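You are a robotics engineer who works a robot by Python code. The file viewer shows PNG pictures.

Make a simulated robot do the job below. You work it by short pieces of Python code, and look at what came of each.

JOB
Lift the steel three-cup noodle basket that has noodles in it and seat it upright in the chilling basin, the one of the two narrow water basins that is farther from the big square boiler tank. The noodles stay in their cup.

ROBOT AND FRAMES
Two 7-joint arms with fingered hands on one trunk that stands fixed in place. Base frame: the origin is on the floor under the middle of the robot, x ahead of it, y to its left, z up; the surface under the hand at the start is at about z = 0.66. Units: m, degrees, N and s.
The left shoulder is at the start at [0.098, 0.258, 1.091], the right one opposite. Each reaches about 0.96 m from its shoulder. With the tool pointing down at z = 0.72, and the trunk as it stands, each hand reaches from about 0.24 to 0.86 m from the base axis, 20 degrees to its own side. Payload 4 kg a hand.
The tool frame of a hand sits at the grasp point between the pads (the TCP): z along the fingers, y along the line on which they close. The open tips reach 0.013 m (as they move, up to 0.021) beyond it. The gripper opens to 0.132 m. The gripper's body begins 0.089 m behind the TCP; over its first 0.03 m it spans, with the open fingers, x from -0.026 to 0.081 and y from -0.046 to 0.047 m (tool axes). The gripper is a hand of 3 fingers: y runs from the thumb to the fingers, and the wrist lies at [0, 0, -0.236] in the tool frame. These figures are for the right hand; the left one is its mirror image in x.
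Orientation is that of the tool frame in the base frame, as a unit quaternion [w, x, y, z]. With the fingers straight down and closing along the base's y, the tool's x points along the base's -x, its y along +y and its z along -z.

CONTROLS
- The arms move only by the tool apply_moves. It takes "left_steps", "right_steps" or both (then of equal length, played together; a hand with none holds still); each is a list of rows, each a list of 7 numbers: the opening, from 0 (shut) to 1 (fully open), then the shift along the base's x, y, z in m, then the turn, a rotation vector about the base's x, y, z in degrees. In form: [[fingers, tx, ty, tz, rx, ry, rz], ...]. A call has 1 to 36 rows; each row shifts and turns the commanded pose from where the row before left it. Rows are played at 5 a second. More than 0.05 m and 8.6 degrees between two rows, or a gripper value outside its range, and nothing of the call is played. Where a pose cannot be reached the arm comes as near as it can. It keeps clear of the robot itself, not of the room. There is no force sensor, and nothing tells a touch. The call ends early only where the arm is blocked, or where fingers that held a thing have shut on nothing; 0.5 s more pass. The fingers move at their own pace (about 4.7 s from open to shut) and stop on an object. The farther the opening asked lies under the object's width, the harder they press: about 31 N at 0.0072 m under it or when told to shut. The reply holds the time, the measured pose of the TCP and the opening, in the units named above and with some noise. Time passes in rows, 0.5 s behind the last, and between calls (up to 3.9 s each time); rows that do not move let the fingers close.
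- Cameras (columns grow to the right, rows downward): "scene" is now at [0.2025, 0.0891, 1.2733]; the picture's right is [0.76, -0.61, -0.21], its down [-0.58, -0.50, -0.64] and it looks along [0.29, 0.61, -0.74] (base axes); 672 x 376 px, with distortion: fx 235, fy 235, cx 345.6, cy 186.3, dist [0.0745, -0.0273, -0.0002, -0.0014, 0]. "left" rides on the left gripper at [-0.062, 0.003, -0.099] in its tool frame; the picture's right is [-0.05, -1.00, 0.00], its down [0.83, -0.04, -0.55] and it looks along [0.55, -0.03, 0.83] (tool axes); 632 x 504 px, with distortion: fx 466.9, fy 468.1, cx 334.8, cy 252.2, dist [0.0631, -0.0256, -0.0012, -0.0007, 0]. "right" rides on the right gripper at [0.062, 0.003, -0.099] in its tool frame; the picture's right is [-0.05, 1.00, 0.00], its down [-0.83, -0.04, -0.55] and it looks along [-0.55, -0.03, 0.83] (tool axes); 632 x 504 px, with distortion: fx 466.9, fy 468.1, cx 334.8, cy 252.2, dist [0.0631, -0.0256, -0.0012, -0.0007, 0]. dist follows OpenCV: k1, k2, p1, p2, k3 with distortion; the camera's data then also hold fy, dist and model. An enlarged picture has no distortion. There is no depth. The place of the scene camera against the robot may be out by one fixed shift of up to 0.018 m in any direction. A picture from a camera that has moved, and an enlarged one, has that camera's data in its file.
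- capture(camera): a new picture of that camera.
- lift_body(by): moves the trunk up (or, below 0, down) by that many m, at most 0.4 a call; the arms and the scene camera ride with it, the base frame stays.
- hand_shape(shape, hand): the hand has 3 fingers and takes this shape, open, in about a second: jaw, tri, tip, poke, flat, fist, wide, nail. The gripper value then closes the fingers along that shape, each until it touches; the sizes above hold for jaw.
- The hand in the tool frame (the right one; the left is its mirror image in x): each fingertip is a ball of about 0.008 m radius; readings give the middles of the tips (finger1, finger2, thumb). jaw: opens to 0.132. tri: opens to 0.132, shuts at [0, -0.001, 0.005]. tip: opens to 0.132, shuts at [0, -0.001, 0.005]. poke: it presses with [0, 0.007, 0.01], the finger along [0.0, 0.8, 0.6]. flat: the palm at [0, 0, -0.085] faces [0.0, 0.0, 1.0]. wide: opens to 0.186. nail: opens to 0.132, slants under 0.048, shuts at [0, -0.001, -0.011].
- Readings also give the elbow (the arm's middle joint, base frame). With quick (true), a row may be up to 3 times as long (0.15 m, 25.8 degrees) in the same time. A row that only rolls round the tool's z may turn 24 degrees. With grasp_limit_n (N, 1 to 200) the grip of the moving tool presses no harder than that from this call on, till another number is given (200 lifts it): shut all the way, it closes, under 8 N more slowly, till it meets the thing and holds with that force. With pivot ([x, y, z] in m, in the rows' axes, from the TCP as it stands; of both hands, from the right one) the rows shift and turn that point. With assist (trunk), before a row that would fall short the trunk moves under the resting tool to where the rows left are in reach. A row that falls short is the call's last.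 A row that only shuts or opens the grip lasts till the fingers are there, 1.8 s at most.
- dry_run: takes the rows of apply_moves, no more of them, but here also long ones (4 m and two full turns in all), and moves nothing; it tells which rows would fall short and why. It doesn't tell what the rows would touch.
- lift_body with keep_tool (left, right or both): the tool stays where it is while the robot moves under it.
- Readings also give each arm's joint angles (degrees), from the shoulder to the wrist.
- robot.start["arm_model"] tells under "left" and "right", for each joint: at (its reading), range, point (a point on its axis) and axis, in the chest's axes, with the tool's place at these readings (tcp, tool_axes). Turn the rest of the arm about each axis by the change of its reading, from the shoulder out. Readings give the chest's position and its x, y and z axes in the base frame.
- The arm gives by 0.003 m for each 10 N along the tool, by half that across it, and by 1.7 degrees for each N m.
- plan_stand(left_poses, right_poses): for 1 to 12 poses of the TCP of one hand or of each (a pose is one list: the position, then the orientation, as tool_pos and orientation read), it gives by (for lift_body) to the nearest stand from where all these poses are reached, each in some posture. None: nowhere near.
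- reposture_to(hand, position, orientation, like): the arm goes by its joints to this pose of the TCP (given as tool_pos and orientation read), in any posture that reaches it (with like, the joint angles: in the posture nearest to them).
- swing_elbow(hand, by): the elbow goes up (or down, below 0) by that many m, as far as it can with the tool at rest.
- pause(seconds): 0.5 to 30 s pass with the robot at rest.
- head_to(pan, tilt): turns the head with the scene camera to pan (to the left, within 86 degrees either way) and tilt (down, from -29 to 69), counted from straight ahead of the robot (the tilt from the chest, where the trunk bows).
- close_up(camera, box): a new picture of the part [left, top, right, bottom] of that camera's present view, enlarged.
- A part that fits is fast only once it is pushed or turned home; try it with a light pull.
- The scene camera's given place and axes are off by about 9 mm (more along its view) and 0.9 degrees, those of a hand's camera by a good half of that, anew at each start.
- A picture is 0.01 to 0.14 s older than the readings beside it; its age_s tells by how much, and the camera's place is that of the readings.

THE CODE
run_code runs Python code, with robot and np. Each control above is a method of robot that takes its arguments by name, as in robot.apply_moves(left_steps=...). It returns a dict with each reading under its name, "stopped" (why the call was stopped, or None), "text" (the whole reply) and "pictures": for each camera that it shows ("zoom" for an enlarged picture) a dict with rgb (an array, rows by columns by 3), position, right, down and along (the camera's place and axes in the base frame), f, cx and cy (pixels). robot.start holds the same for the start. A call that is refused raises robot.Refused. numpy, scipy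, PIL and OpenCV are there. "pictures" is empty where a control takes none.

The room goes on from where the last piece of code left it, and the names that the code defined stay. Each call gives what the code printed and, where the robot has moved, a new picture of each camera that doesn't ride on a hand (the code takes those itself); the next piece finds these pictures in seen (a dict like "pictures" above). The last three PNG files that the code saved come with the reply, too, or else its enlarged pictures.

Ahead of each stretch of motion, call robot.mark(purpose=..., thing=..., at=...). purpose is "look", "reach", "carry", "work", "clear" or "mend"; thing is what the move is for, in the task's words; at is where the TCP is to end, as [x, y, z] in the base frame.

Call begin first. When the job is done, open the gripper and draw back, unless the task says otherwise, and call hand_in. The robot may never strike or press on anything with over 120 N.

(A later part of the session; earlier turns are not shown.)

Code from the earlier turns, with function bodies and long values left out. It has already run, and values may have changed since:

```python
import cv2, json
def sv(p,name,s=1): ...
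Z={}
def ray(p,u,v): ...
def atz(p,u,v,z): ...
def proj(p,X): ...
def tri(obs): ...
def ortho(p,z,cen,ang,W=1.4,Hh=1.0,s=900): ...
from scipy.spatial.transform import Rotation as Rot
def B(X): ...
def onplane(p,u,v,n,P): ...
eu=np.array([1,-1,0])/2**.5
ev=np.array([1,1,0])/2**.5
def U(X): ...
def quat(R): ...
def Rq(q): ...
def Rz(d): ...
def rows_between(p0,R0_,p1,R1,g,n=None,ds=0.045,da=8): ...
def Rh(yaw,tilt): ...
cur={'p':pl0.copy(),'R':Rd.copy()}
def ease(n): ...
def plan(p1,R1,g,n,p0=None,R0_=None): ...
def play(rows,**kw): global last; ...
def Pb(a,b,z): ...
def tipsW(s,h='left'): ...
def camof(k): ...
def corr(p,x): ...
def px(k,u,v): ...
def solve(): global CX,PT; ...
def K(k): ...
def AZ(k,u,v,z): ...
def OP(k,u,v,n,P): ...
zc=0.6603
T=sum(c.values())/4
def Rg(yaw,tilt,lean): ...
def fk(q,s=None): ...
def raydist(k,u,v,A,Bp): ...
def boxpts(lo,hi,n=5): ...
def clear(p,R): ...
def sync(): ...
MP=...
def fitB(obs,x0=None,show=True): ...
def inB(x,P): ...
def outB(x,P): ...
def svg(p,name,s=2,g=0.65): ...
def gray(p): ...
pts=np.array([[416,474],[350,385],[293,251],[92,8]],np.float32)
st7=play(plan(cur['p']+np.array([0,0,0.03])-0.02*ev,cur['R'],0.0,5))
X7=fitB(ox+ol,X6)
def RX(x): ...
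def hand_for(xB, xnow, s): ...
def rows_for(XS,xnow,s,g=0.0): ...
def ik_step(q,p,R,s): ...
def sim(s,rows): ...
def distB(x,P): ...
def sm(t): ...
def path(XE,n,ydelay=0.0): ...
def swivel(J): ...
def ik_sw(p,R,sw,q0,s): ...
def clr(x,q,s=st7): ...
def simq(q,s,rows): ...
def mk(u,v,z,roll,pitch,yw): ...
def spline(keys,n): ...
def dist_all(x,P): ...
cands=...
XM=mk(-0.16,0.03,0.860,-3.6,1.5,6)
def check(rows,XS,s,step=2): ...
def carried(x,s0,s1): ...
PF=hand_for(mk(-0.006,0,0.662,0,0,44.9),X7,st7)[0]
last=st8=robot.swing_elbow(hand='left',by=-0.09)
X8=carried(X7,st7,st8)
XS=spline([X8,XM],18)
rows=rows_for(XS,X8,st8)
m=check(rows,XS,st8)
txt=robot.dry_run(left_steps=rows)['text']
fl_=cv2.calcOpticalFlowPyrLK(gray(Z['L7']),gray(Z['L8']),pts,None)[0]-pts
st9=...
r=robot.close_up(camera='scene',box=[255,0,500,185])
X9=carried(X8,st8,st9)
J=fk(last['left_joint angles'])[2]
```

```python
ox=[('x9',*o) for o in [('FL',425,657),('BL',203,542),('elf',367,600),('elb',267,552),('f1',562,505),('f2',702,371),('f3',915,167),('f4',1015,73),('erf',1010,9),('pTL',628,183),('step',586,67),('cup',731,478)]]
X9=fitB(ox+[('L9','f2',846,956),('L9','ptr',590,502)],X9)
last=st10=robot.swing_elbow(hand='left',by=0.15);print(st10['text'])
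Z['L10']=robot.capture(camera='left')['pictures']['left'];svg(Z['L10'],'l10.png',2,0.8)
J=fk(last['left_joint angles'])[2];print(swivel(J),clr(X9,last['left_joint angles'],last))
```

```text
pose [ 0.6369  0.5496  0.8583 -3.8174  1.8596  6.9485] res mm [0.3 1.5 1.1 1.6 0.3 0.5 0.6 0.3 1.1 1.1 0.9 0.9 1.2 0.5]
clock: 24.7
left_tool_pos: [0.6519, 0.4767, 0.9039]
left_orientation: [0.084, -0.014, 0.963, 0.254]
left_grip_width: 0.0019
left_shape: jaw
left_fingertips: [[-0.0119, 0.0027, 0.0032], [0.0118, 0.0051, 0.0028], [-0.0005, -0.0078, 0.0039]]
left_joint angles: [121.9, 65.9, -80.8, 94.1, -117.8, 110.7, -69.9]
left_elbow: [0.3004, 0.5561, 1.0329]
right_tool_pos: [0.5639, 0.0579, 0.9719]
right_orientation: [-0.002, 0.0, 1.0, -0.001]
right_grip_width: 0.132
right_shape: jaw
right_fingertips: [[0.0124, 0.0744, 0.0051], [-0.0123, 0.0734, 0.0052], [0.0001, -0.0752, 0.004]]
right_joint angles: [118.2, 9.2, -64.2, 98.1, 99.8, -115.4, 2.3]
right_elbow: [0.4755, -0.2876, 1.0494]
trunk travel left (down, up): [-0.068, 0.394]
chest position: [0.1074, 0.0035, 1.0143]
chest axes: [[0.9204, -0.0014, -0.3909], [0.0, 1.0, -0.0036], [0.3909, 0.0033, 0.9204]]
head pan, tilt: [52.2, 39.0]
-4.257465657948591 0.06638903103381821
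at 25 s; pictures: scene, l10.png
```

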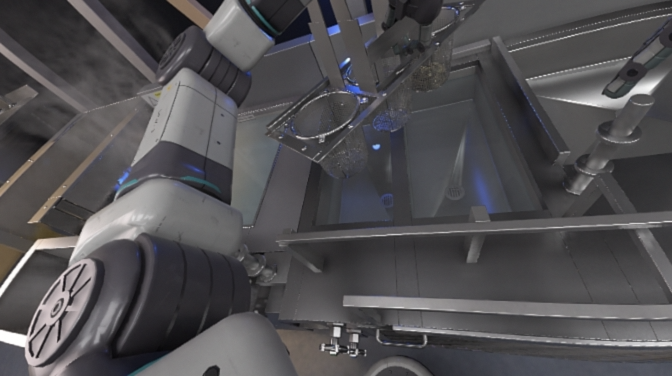

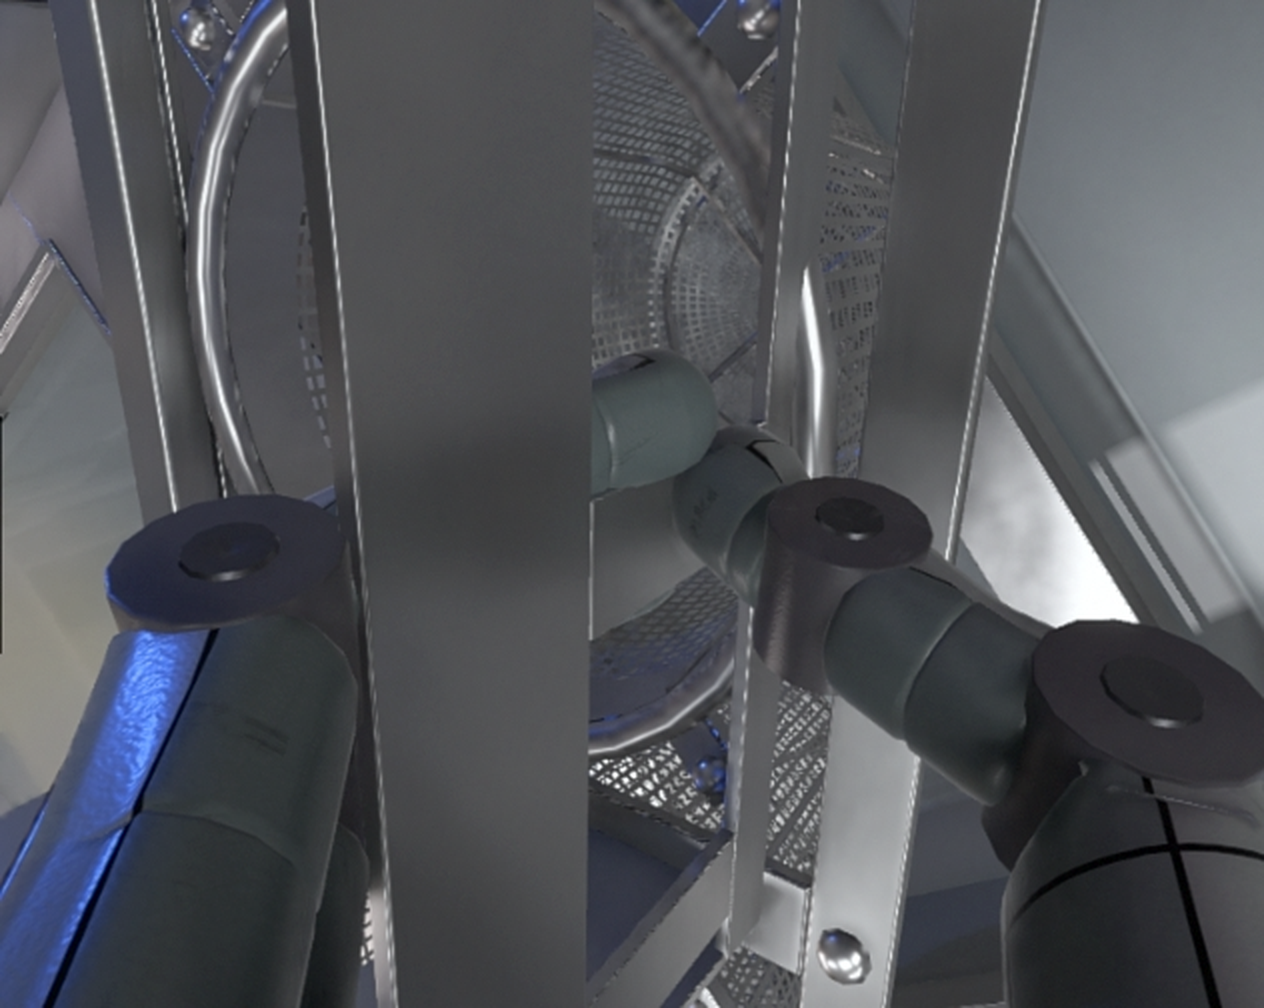

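```python
X10=carried(X9,st9,st10);q10=np.array(st10['left_joint angles']);pk,Rk,_=fk(q10,st10);off=np.array(st10['left_tool_pos'])-pk
print('off',off,Rot.from_matrix(Rq(st10['left_orientation'])@Rk.T).as_rotvec(degrees=True))
for XN,sw in((mk(-0.08,0.015,0.858,-3.8,1.5,20),30),(mk(-0.04,0.005,0.853,-3.8,1.2,26),34)):
    pN,RN=hand_for(XN,X10,st10);qN,cst=ik_sw(pN,RN,sw,[145,40,-135,65,-85,95,-50],st10);print(cst,np.round(qN,1))
    for t in np.linspace(0,1,7):
        q=q10+(qN-q10)*t;p,R,J=fk(q,st10);x=carried(X10,st10,{'left_tool_pos':p+off,'left_orientation':quat(R)})
        low=outB(x,[[a_,b_,-.158] for a_ in(-.235,.235) for b_ in(-.045,.045)])[:,2].min()
        print('  ',U(x[:3]),x[3:],'low',round(low,3),'fore',round(clr(x,q,st10),3))
    sN=dict(st10);sN['left_joint angles']=qN;sN['left_tool_pos']=pN;sN['left_orientation']=quat(RN)
    XS=spline([XN,mk(-0.012,0,0.83,-3.5,0.6,34),mk(-0.006,0,0.78,-3,0.3,41),mk(-0.006,0,0.73,-2,0,44.9),mk(-0.006,0,0.661,-1,0,44.9)],16)
    check(rows_for(XS,XN,sN),XS,sN,3)
```

```text
off [ 0.0034  0.002  -0.0043] [-0.1396  0.1813 -0.0803]
8.895436770064961e-26 [ 150.9   39.2 -131.5   73.2  -88.2   95.   -53.2]
   [-0.1622  0.0283  0.8586] [-3.8088  1.5926  6.8796] low 0.691 fore 0.067
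   [-0.1317  0.0173  0.8436] [-5.3482  3.5422  6.3627] low 0.668 fore 0.065
   [-0.1086  0.0082  0.8341] [-6.0815  4.9872  6.9411] low 0.652 fore 0.064
   [-0.0927  0.0025  0.8302] [-6.0833  5.7305  8.6675] low 0.646 fore 0.064
   [-0.0832  0.0016  0.8324] [-5.515   5.5398 11.51  ] low 0.649 fore 0.066
   [-0.0792  0.0057  0.8414] [-4.6377  4.1879 15.3483] low 0.664 fore 0.068
   [-0.08   0.015  0.858] [-3.8  1.5 20. ] low 0.691 fore 0.071
    0 [ 150.   38. -131.   72.  -88.   95.  -53.] sw 30 fore 0.071 upper 0.127
    3 [ 145.   30. -130.   61.  -85.   97.  -49.] sw 33 fore 0.063 upper 0.114
    6 [ 136.   22. -130.   46.  -82.   99.  -44.] sw 35 fore 0.058 upper 0.102
    9 [ 126.   17. -131.   35.  -81.   98.  -40.] sw 36 fore 0.061 upper 0.105
    12 [ 120.   15. -132.   30.  -81.   94.  -40.] sw 37 fore 0.069 upper 0.117
    15 [ 117.   14. -132.   28.  -81.   93.  -40.] sw 37 fore 0.072 upper 0.122
2.2307646879562747e-26 [ 146.3   30.4 -131.8   62.4  -83.6   96.2  -49.6]
   [-0.1622  0.0283  0.8586] [-3.8088  1.5926  6.8796] low 0.691 fore 0.067
   [-0.1258  0.0141  0.8367] [-5.9274  4.7138  7.0965] low 0.656 fore 0.064
   [-0.0977  0.0017  0.8227] [-6.8088  7.0202  8.6325] low 0.633 fore 0.062
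   [-0.0767 -0.0064  0.8166] [-6.6115  8.1529 11.5138] low 0.623 fore 0.06
   [-0.0613 -0.0088  0.8191] [-5.6768  7.7347 15.5892] low 0.627 fore 0.061
   [-0.0496 -0.0048  0.8309] [-4.5295  5.463  20.5439] low 0.648 fore 0.063
   [-0.04   0.005  0.853] [-3.8  1.2 26. ] low 0.687 fore 0.066
    0 [ 146.   30. -132.   62.  -83.   96.  -49.] sw 34 fore 0.065 upper 0.118
    3 [ 141.   24. -132.   52.  -82.   98.  -46.] sw 36 fore 0.061 upper 0.108
    6 [ 133.   20. -132.   42.  -80.   98.  -43.] sw 37 fore 0.06 upper 0.104
    9 [ 125.   16. -133.   34.  -79.   97.  -40.] sw 38 fore 0.064 upper 0.109
    12 [ 120.   15. -133.   30.  -80.   94.  -40.] sw 38 fore 0.071 upper 0.119
    15 [ 117.   14. -134.   28.  -80.   93.  -40.] sw 38 fore 0.073 upper 0.123
at 25 s; pictures: none, as the robot has not moved
```

```python
for dX,sw in((np.zeros(6),14),(np.zeros(6),18),(np.zeros(6),21),(np.r_[0.015*eu[:2],0.004,0,0,3],23)):
    XN=X10+dX
    pN,RN=hand_for(XN,X10,st10)
    RNm=RN@Rq(st10['left_orientation']).T@Rk
    qN,cst=ik_sw(pN,RNm,sw,[155,58,-128,92,-95,95,-60],st10);print(sw,cst,np.round(qN,1))
    for t in np.linspace(0,1,5):
        q=q10+(qN-q10)*t;p,R,J=fk(q,st10);x=carried(X10,st10,{'left_tool_pos':p+off,'left_orientation':quat(R@Rk.T@Rq(st10['left_orientation']))})
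        low=outB(x,[[a_,b_,-.158] for a_ in(-.235,.235) for b_ in(-.045,.045)])[:,2].min()
        print('  ',U(x[:3]),x[3:],'low',round(low,3),'fore',round(clr(x,q,st10),3))
    sN=dict(st10);sN['left_joint angles']=qN;sN['left_tool_pos']=pN;sN['left_orientation']=quat(RN)
    XS=spline([XN,mk(-0.05,0.005,0.853,-4,1.2,24),mk(-0.012,0,0.83,-4,0.6,33),mk(-0.006,0,0.78,-3,0.3,40),mk(-0.006,0,0.73,-2,0,44.9),mk(-0.006,0,0.661,-1,0,44.9)],20)
    print('min',check(rows_for(XS,XN,sN),XS,sN,5))
```

```text
14 7.169149305139046e-26 [ 155.1   61.6 -123.9   93.1 -102.3   97.5  -65.1]
   [-0.1622  0.0282  0.8584] [-3.9259  1.7892  6.7959] low 0.69 fore 0.068
   [-0.1514  0.0261  0.8577] [-3.7749  1.8885  5.3276] low 0.689 fore 0.07
   [-0.1479  0.0253  0.8574] [-3.6655  1.9761  4.8228] low 0.689 fore 0.073
   [-0.1516  0.026   0.8576] [-3.6838  1.9705  5.3114] low 0.689 fore 0.077
   [-0.1622  0.0282  0.8584] [-3.9259  1.7892  6.7959] low 0.69 fore 0.081
    0 [ 155.   61. -124.   93. -102.   98.  -65.] sw 14 fore 0.08 upper 0.143
    5 [ 147.   46. -122.   79.  -96.   99.  -54.] sw 21 fore 0.064 upper 0.118
    10 [ 132.   24. -121.   47.  -91.  102.  -43.] sw 28 fore 0.051 upper 0.091
    15 [ 119.   17. -122.   31.  -90.   98.  -39.] sw 30 fore 0.062 upper 0.104
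    19 [ 115.   15. -122.   28.  -91.   95.  -40.] sw 31 fore 0.067 upper 0.113
min 0.050432553625947646
18 6.439599717899653e-26 [ 160.3   59.5 -131.3   93.   -99.1   94.5  -64.5]
   [-0.1622  0.0282  0.8584] [-3.9259  1.7892  6.7959] low 0.69 fore 0.068
   [-0.1464  0.0248  0.8567] [-3.7922  1.9904  4.648 ] low 0.688 fore 0.071
   [-0.1413  0.0234  0.8559] [-3.647   2.157   3.9003] low 0.687 fore 0.075
   [-0.1467  0.0246  0.8564] [-3.6344  2.1414  4.615 ] low 0.687 fore 0.08
   [-0.1622  0.0282  0.8584] [-3.9259  1.7892  6.7959] low 0.69 fore 0.086
    0 [ 160.   59. -131.   93.  -99.   95.  -64.] sw 18 fore 0.085 upper 0.15
    5 [ 151.   44. -128.   79.  -92.   96.  -54.] sw 26 fore 0.071 upper 0.128
    10 [ 135.   23. -127.   47.  -85.   99.  -44.] sw 33 fore 0.056 upper 0.1
    15 [ 121.   16. -128.   31.  -85.   96.  -39.] sw 35 fore 0.065 upper 0.11
    19 [ 116.   14. -129.   28.  -85.   94.  -40.] sw 35 fore 0.071 upper 0.119
min 0.05645802631642016
21 4.089867774258653e-26 [ 163.6   57.8 -136.4   92.9  -96.7   92.3  -64.2]
   [-0.1622  0.0282  0.8584] [-3.9259  1.7892  6.7959] low 0.69 fore 0.068
   [-0.1422  0.0236  0.8556] [-3.8267  2.0934  4.0699] low 0.687 fore 0.072
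   [-0.1356  0.0216  0.8544] [-3.6549  2.3411  3.1135] low 0.684 fore 0.077
   [-0.1425  0.0232  0.8552] [-3.6066  2.3165  4.022 ] low 0.685 fore 0.083
   [-0.1622  0.0282  0.8584] [-3.9259  1.7892  6.7959] low 0.69 fore 0.089
    0 [ 163.   57. -136.   93.  -96.   92.  -64.] sw 21 fore 0.089 upper 0.155
    5 [ 154.   42. -133.   79.  -89.   94.  -54.] sw 29 fore 0.076 upper 0.134
    10 [ 136.   22. -131.   47.  -82.   98.  -44.] sw 36 fore 0.06 upper 0.106
    15 [ 121.   15. -132.   32.  -81.   95.  -39.] sw 37 fore 0.068 upper 0.115
    19 [ 117.   14. -133.   28.  -81.   93.  -40.] sw 38 fore 0.073 upper 0.122
min 0.060229914509612265
23 8.66698307499422e-25 [ 160.7   53.9 -134.7   88.7  -94.9   93.   -61.8]
   [-0.1622  0.0282  0.8584] [-3.9259  1.7892  6.7959] low 0.69 fore 0.068
   [-0.1372  0.0214  0.8524] [-4.3469  2.5429  4.5839] low 0.681 fore 0.071
   [-0.1264  0.0183  0.8506] [-4.3358  2.9732  4.2909] low 0.678 fore 0.074
   [-0.1299  0.0205  0.8537] [-4.0926  2.8207  6.0317] low 0.682 fore 0.079
   [-0.1472  0.0282  0.8624] [-3.9259  1.7892  9.7959] low 0.694 fore 0.085
    0 [ 160.   53. -135.   88.  -95.   93.  -61.] sw 23 fore 0.085 upper 0.149
    5 [ 152.   40. -132.   75.  -89.   95.  -53.] sw 30 fore 0.072 upper 0.129
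    10 [ 135.   21. -130.   45.  -82.   98.  -43.] sw 35 fore 0.06 upper 0.105
    15 [ 121.   15. -132.   31.  -81.   95.  -39.] sw 37 fore 0.068 upper 0.114
    19 [ 117.   14. -132.   28.  -81.   93.  -40.] sw 37 fore 0.072 upper 0.122
min 0.05979590467582728
at 25 s; pictures: none, as the robot has not moved
```

```python
XN=X10+np.r_[0.004*eu[:2],0.003,0,0,1]
pN,RN=hand_for(XN,X10,st10)
qN,cst=ik_sw(pN,RN@Rq(st10['left_orientation']).T@Rk,16,[155,58,-128,92,-95,95,-60],st10);print(qN,cst)
try:
    last=st11=robot.reposture_to(hand='left',position=[float(x) for x in pN],orientation=quat(RN),like=[float(x) for x in qN]);print(st11['text'])
    Z['L11']=robot.capture(camera='left')['pictures']['left'];svg(Z['L11'],'l11.png',2,0.8)
    r=robot.close_up(camera='scene',box=[255,0,500,185]); Z['x11']=r['pictures']['zoom']; svg(Z['x11'],'zx11.png',2,0.8)
except robot.Refused as e: print('refused',e)
```

```text
[ 156.4808   59.662  -126.3024   91.7088 -100.6006   96.7984  -64.1134] 7.985739283617358e-26
clock: 26.7
left_tool_pos: [0.6567, 0.4756, 0.9067]
left_orientation: [0.081, -0.02, 0.964, 0.253]
left_grip_width: 0.0019
left_shape: jaw
left_fingertips: [[-0.0119, 0.0027, 0.0032], [0.0123, 0.0049, 0.0035], [-0.0005, -0.0078, 0.0039]]
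left_joint angles: [152.7, 61.2, -121.1, 91.9, -102.7, 98.6, -64.8]
left_elbow: [0.2898, 0.5432, 1.1099]
right_tool_pos: [0.5637, 0.0568, 0.9718]
right_orientation: [-0.002, 0.0, 1.0, -0.001]
right_grip_width: 0.132
right_shape: jaw
right_fingertips: [[0.0124, 0.0744, 0.0051], [-0.0123, 0.0734, 0.0052], [0.0001, -0.0752, 0.004]]
right_joint angles: [118.2, 9.2, -64.3, 98.1, 99.8, -115.3, 2.3]
right_elbow: [0.4707, -0.2844, 1.0497]
trunk travel left (down, up): [-0.068, 0.394]
chest position: [0.1073, 0.0034, 1.0147]
chest axes: [[0.9206, -0.0013, -0.3904], [0.0, 1.0, -0.0034], [0.3904, 0.0032, 0.9206]]
head pan, tilt: [52.2, 39.0]
at 27 s; pictures: scene, l11.png, zx11.png
```

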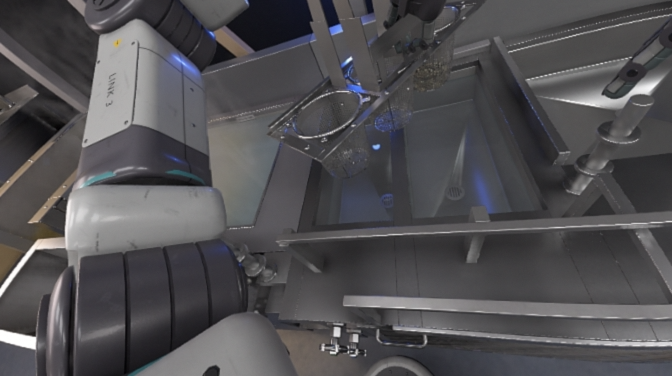

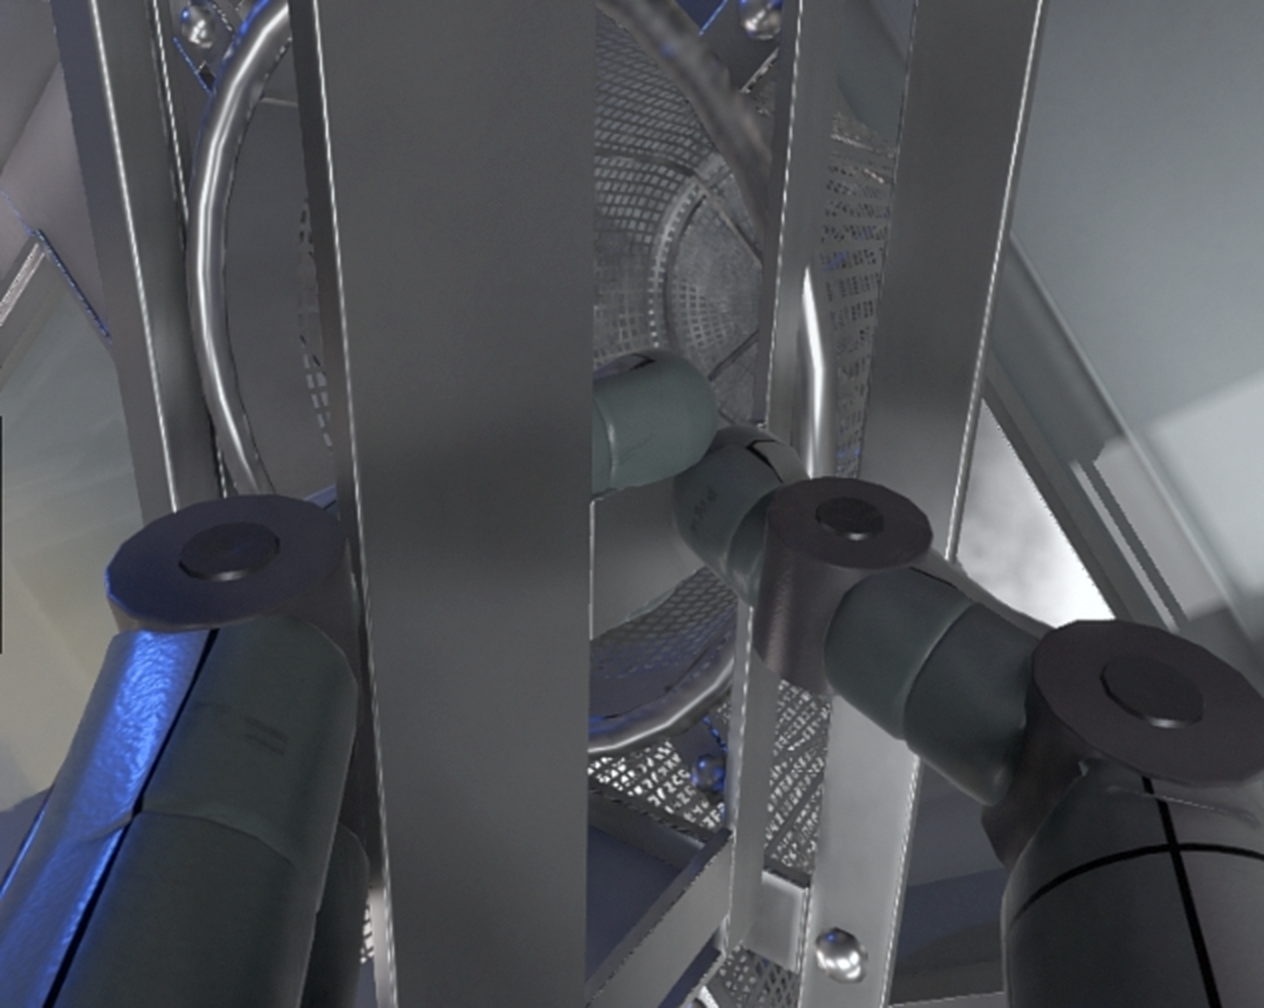

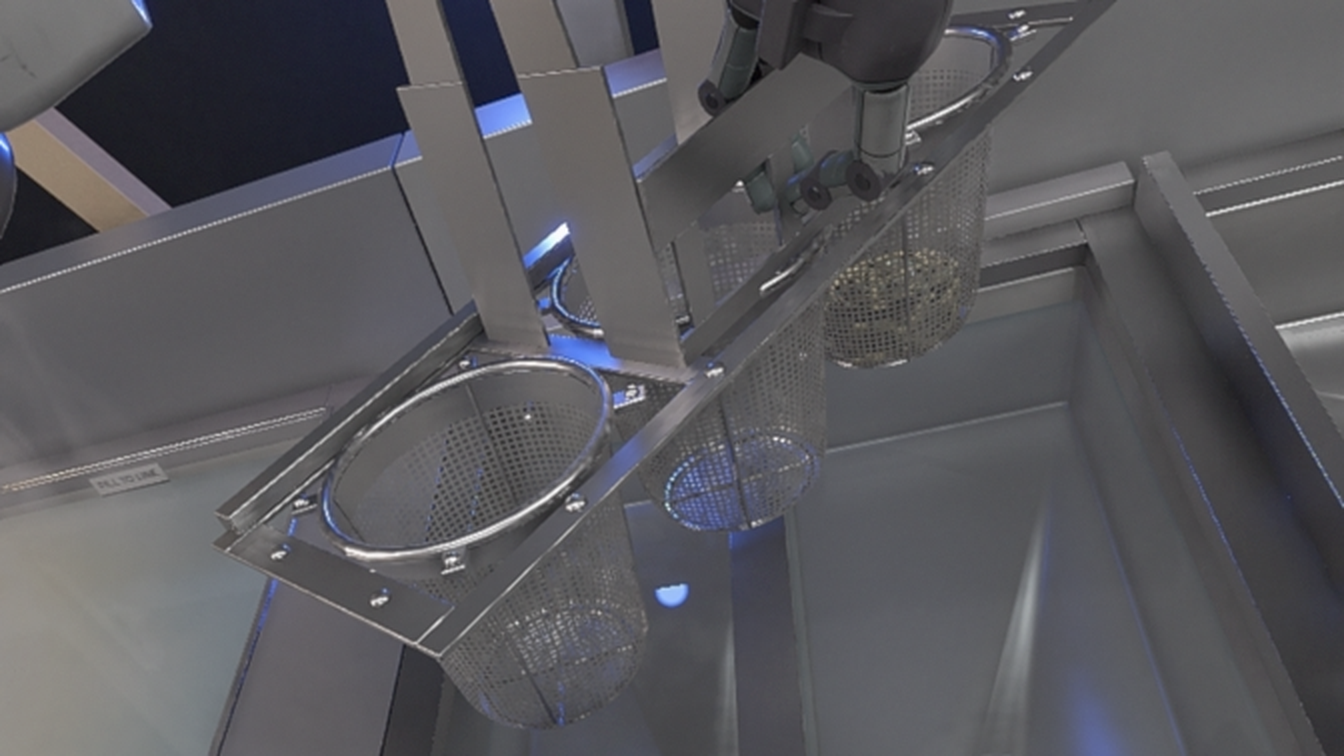

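```python
ox=[('x11',*o) for o in [('FL',440,656),('BL',214,544),('elf',380,599),('elb',280,554),('f1',575,503),('f2',714,371),('f3',925,170),('f4',1023,76),('erf',1019,14),('pTL',640,183),('step',599,67),('cup',738,482)]]
X11=fitB(ox+[('L11','f2',841,955),('L11','ptr',592,502)],carried(X10,st10,st11));print(U(X11[:3]))
print('basin BR seen',U(AZ('x11',1086,240,zc)))
th=np.linspace(0,2*np.pi,36,endpoint=False)
CUPS=np.concatenate([np.stack([a_+r_*np.cos(th),r_*np.sin(th),0*th+z_],1) for a_ in(-.189,0,.189) for z_,r_ in zip(np.linspace(-.004,-.158,25),np.linspace(.080,.058,25))])
def cupclr(x):
    P=outB(x,CUPS);u=(P-T)@eu;v=(P-T)@ev;h=np.minimum(0.124-np.abs(u),0.2797-np.abs(v));dz=P[:,2]-zc
    d=np.where(dz>0,np.hypot(dz,np.maximum(h,0)),h);sp=np.sqrt((u+0.1)**2+(v-0.25)**2+(P[:,2]-0.63)**2)-0.008
    return round(d.min(),3),round(sp.min(),3)
XS=spline([X11,mk(-0.05,0.005,0.855,-4.2,1.2,23),mk(-0.012,0,0.832,-4.5,0.5,32),mk(-0.008,0,0.79,-4,0.2,38),mk(-0.006,0,0.735,-3,0,43.5)],20)
rows=rows_for(XS,X11,st11);print([cupclr(x) for x in XS])
m=check(rows,XS,st11,3);txt=robot.dry_run(left_steps=rows)['text'];print(m,txt)
if m>0.046 and txt.startswith('every') and min(min(cupclr(x)) for x in XS)>0.012:
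    cur['p']=np.array(st11['left_tool_pos']);cur['R']=Rq(st11['left_orientation'])
    st12=play(rows)
    Z['L12']=robot.capture(camera='left')['pictures']['left'];svg(Z['L12'],'l12.png',2,0.8)
    r=robot.close_up(camera='scene',box=[370,15,590,225]); Z['x12']=r['pictures']['zoom']; svg(Z['x12'],'zx12.png',2,0.8)
```

```text
pose [ 0.6409  0.5469  0.8594 -4.2568  1.907   7.0442] res mm [0.9 0.7 1.  0.8 0.7 0.5 0.3 0.4 0.3 0.9 0.7 1.4 1.9 1.1]
[-0.1575  0.0289  0.8594]
basin BR seen [0.1234 0.279  0.6603]
[(np.float64(0.037), np.float64(0.07)), (np.float64(0.037), np.float64(0.072)), (np.float64(0.037), np.float64(0.075)), (np.float64(0.037), np.float64(0.079)), (np.float64(0.036), np.float64(0.083)), (np.float64(0.036), np.float64(0.088)), (np.float64(0.035), np.float64(0.093)), (np.float64(0.036), np.float64(0.098)), (np.float64(0.037), np.float64(0.102)), (np.float64(0.032), np.float64(0.105)), (np.float64(0.023), np.float64(0.105)), (np.float64(0.028), np.float64(0.096)), (np.float64(0.032), np.float64(0.084)), (np.float64(0.029), np.float64(0.074)), (np.float64(0.027), np.float64(0.066)), (np.float64(0.025), np.float64(0.059)), (np.float64(0.023), np.float64(0.054)), (np.float64(0.022), np.float64(0.049)), (np.float64(0.021), np.float64(0.047)), (np.float64(0.021), np.float64(0.046))]
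    0 [ 153.   61. -121.   92. -103.   99.  -64.] sw 13 fore 0.078 upper 0.141
    3 [ 150.   55. -120.   87. -100.   99.  -60.] sw 16 fore 0.071 upper 0.131
    6 [ 145.   45. -119.   78.  -97.  100.  -54.] sw 20 fore 0.061 upper 0.114
    9 [ 140.   34. -118.   62.  -94.  102.  -48.] sw 24 fore 0.052 upper 0.097
    12 [ 132.   26. -118.   49.  -93.  102.  -43.] sw 26 fore 0.051 upper 0.09
    15 [ 127.   23. -119.   42.  -92.  101.  -40.] sw 27 fore 0.055 upper 0.093
    18 [ 124.   21. -119.   38.  -92.  100.  -39.] sw 28 fore 0.058 upper 0.096
    19 [ 123.   21. -119.   38.  -92.  100.  -39.] sw 28 fore 0.058 upper 0.097
0.04967432705937082 every row is in reach
left fingertips at the last pose, as now bent (base frame): [[0.789, 0.379, 0.782], [0.768, 0.367, 0.778], [0.786, 0.365, 0.775]]
clock: 31.8
left_tool_pos: [0.7827, 0.3697, 0.7806]
left_orientation: [0.008, -0.322, 0.904, 0.282]
left_grip_width: 0.0018
left_shape: jaw
left_fingertips: [[-0.0119, 0.0027, 0.0032], [0.0124, 0.0053, 0.0028], [-0.0005, -0.0078, 0.0039]]
left_joint angles: [122.4, 21.3, -115.9, 37.5, -95.0, 100.7, -39.0]
left_elbow: [0.4566, 0.3541, 1.0463]
right_tool_pos: [0.5636, 0.0569, 0.9718]
right_orientation: [-0.002, 0.0, 1.0, -0.001]
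right_grip_width: 0.132
right_shape: jaw
right_fingertips: [[0.0124, 0.0744, 0.0051], [-0.0123, 0.0734, 0.0052], [0.0001, -0.0752, 0.004]]
right_joint angles: [118.3, 9.1, -64.3, 98.1, 99.8, -115.3, 2.4]
right_elbow: [0.4715, -0.2841, 1.0507]
left joints allow a turn about the tool's z of: [130.0, -210.0]
trunk travel left (down, up): [-0.068, 0.394]
chest position: [0.1077, 0.0034, 1.0149]
chest axes: [[0.9203, -0.0009, -0.3912], [0.0, 1.0, -0.0023], [0.3912, 0.0021, 0.9203]]
head pan, tilt: [52.2, 39.0]
cmd [0.7822 0.3696 0.7809] [ 0.0082 -0.3215  0.904   0.2818]
at 32 s; pictures: scene, l12.png, zx12.png
```

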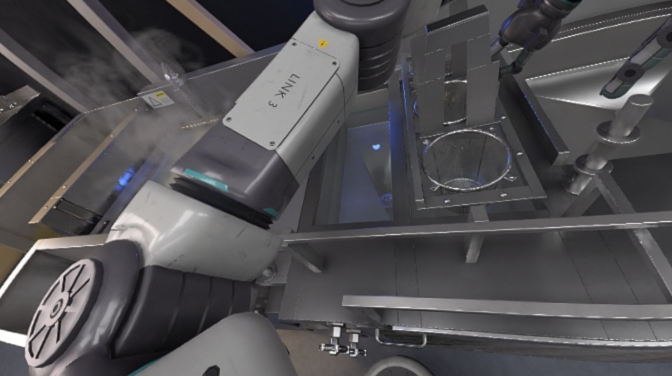

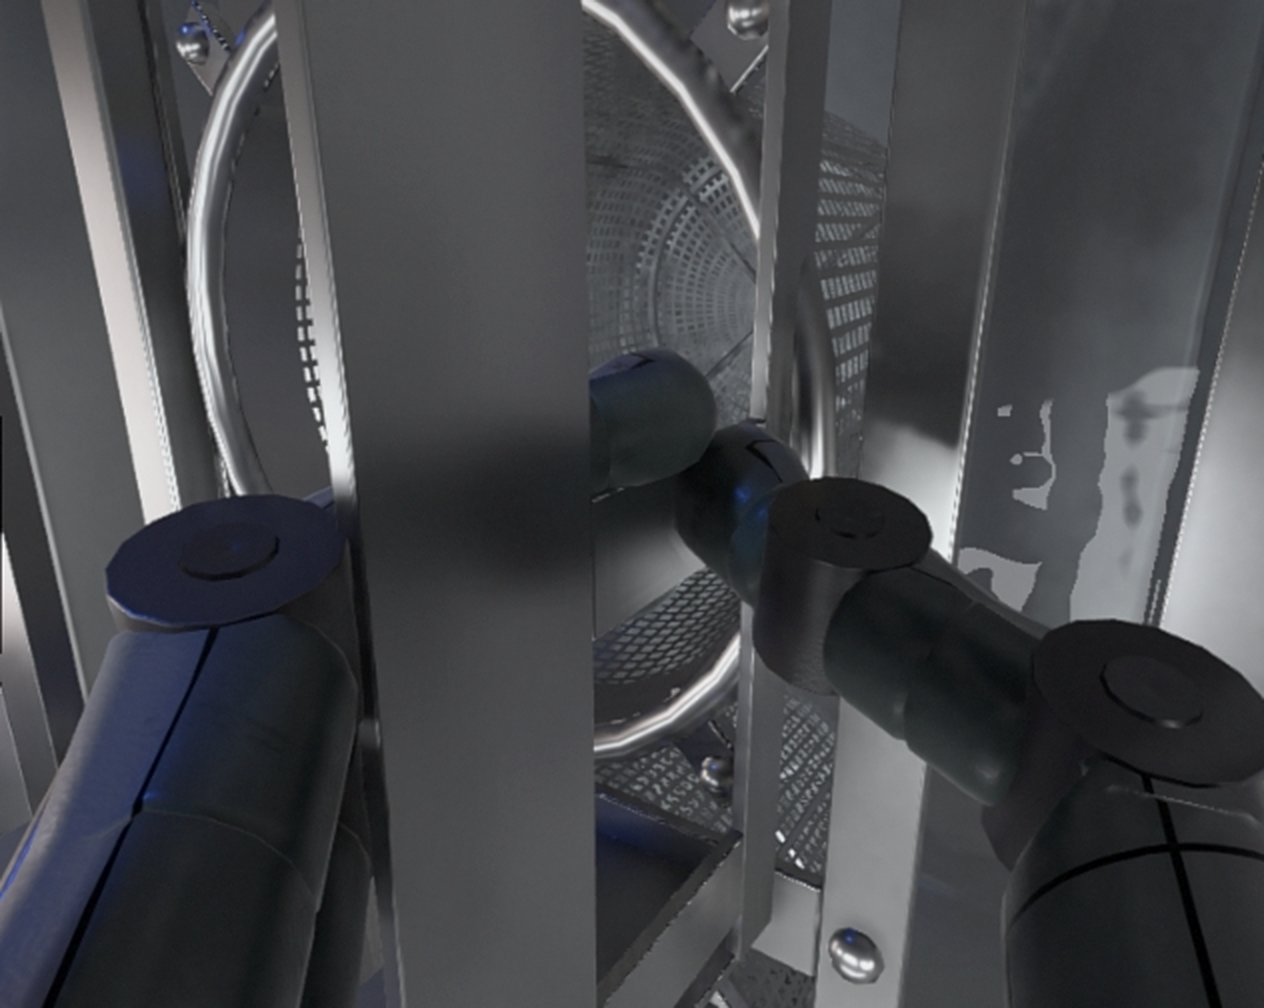

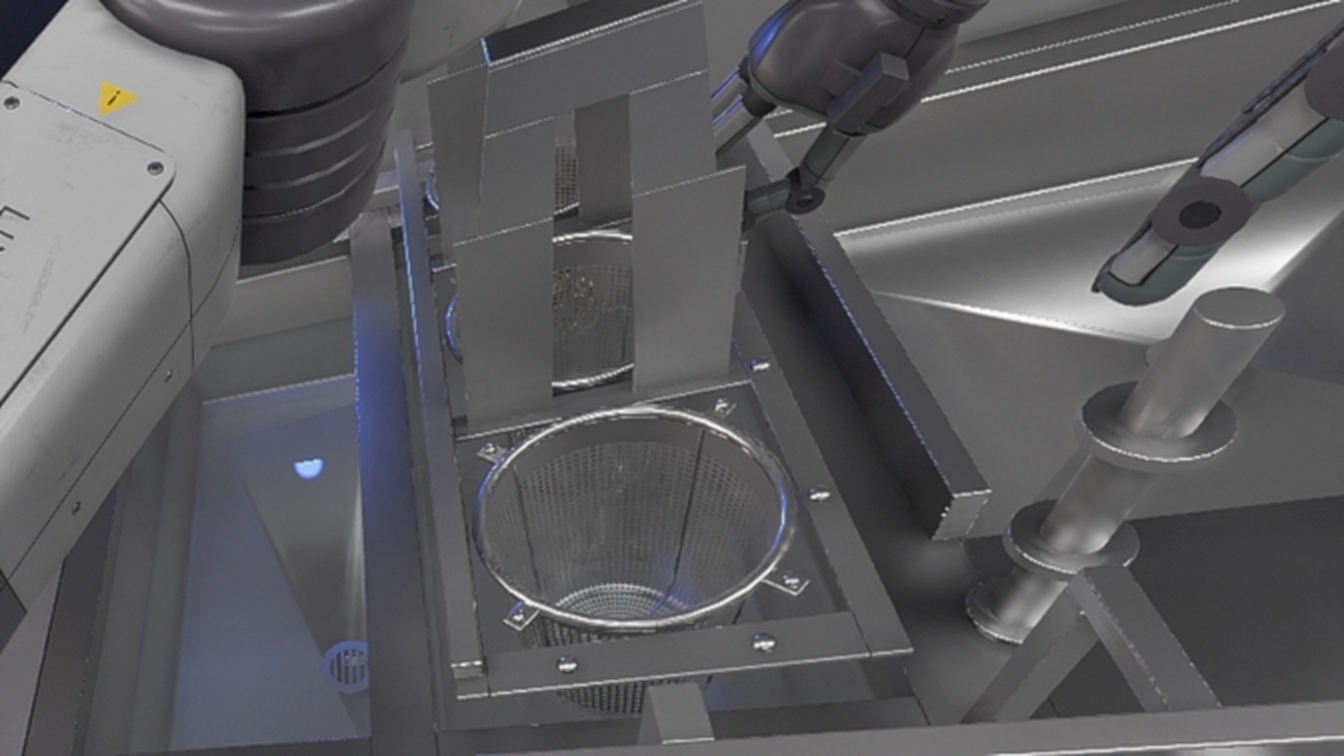

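```python
MP['t1']=(-.2557,-.0645,.003);MP['t2']=(-.1247,-.065,.0037)
ox=[('x12',*o) for o in [('FL',912,651),('BL',457,697),('elf',764,643),('elb',567,665),('f1',819,494),('f2',759,366),('step',744,168),('t1',792,581),('t2',722,405)]]
X12=fitB(ox+[('L12','f2',856,955),('L12','ptr',593,502)],carried(X11,st11,st12));print(U(X12[:3]),'pred',carried(X11,st11,st12))
print('basin FR seen',U(AZ('x12',915,697,zc)),'FL',U(AZ('x12',439,730,zc)),'partition',U(AZ('x12',935,538,zc)),U(PT['pt3']))
print('right rim by hand cam',U(AZ('L12',1262,178,zc)),U(AZ('L12',1160,620,zc)))
print([U(outB(X12,MP[n])) for n in('FL','BL','FR','BR')],cupclr(X12))
print(inB(X12,tipsW(st12)))
```

```text
pose [ 0.7267  0.4196  0.7347 -3.0285  0.3287 44.6975] res mm [1.2 0.2 0.4 0.7 0.6 1.9 1.8 1.6 0.9 1.7 0.7]
[-0.0068 -0.0005  0.7347] pred [ 0.728   0.4194  0.7347 -2.9789 -0.004  43.5567]
basin FR seen [ 0.1226 -0.2814  0.6603] FL [-0.124  -0.2799  0.6603] partition [ 0.1669 -0.1785  0.6603] [ 0.1659 -0.1776  0.6602]
right rim by hand cam [0.1267 0.0421 0.6603] [ 0.126  -0.0503  0.6603]
[array([ 0.0931, -0.299 ,  0.7418]), array([-0.1098, -0.298 ,  0.7311]), array([0.0963, 0.297 , 0.7384]), array([-0.1066,  0.298 ,  0.7277])] (np.float64(0.02), np.float64(0.042))
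[[ 0.0169 -0.0751  0.0431]
 [-0.0067 -0.0693  0.0401]
 [ 0.0058 -0.0817  0.0345]]
at 32 s; pictures: none, as the robot has not moved
```

```python
XS=spline([X12,mk(-0.005,0,0.69,-1.2,0,44.9),mk(-0.004,0,0.6625,-0.5,0,44.9)],11)
rows=rows_for(XS,X12,st12);print([float(cupclr(x)[0]) for x in XS])
m=check(rows,XS,st12,5);txt=robot.dry_run(left_steps=rows)['text'];print(m,txt)
assert txt.startswith('every')
robot.mark(purpose='carry',thing='the noodle basket, into the chilling basin',at=[float(x) for x in hand_for(XS[-1],X12,st12)[0]])
st13=play(rows)
Z['L13']=robot.capture(camera='left')['pictures']['left'];svg(Z['L13'],'l13.png',2,0.8)
r=robot.close_up(camera='scene',box=[370,35,590,235]); Z['x13']=r['pictures']['zoom']; svg(Z['x13'],'zx13.png',2,0.8)
r=robot.close_up(camera='right',box=[380,0,632,200]); Z['r13']=r['pictures']['zoom']; svg(Z['r13'],'zr13.png',2,0.7)
```

```text
[0.02, 0.019, 0.018, 0.017, 0.016, 0.015, 0.013, 0.013, 0.012, 0.011, 0.011]
    0 [ 122.   21. -116.   37.  -95.  101.  -39.] sw 25 fore 0.055 upper 0.093
    5 [ 118.   18. -117.   33.  -96.   99.  -39.] sw 27 fore 0.06 upper 0.101
    10 [ 114.   16. -117.   28.  -96.   97.  -40.] sw 28 fore 0.064 upper 0.109
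0.05522835300845515 every row is in reach
left fingertips at the last pose, as now bent (base frame): [[0.792, 0.376, 0.707], [0.772, 0.363, 0.704], [0.789, 0.362, 0.699]]
clock: 35.1
left_tool_pos: [0.7845, 0.3639, 0.7059]
left_orientation: [0.0, -0.323, 0.897, 0.303]
left_grip_width: 0.0018
left_shape: jaw
left_fingertips: [[-0.0119, 0.0027, 0.0032], [0.0124, 0.0053, 0.0028], [-0.0005, -0.0078, 0.0039]]
left_joint angles: [114.0, 15.5, -116.8, 27.5, -96.2, 96.9, -39.8]
left_elbow: [0.4706, 0.3209, 0.9969]
right_tool_pos: [0.5635, 0.0567, 0.972]
right_orientation: [-0.002, 0.0, 1.0, -0.001]
right_grip_width: 0.132
right_shape: jaw
right_fingertips: [[0.0124, 0.0744, 0.0051], [-0.0123, 0.0734, 0.0052], [0.0001, -0.0752, 0.004]]
right_joint angles: [118.3, 9.0, -64.3, 98.1, 99.8, -115.3, 2.4]
right_elbow: [0.4707, -0.2835, 1.0516]
left joints allow a turn about the tool's z of: [130.0, -210.0]
trunk travel left (down, up): [-0.068, 0.394]
chest position: [0.1075, 0.003, 1.0149]
chest axes: [[0.9204, -0.0008, -0.3909], [0.0, 1.0, -0.002], [0.3909, 0.0018, 0.9204]]
head pan, tilt: [52.2, 39.0]
cmd [0.7859 0.3667 0.7053] [ 0.0012 -0.319   0.8983  0.302 ]
at 35 s; pictures: scene, l13.png, zx13.png, zr13.png
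```

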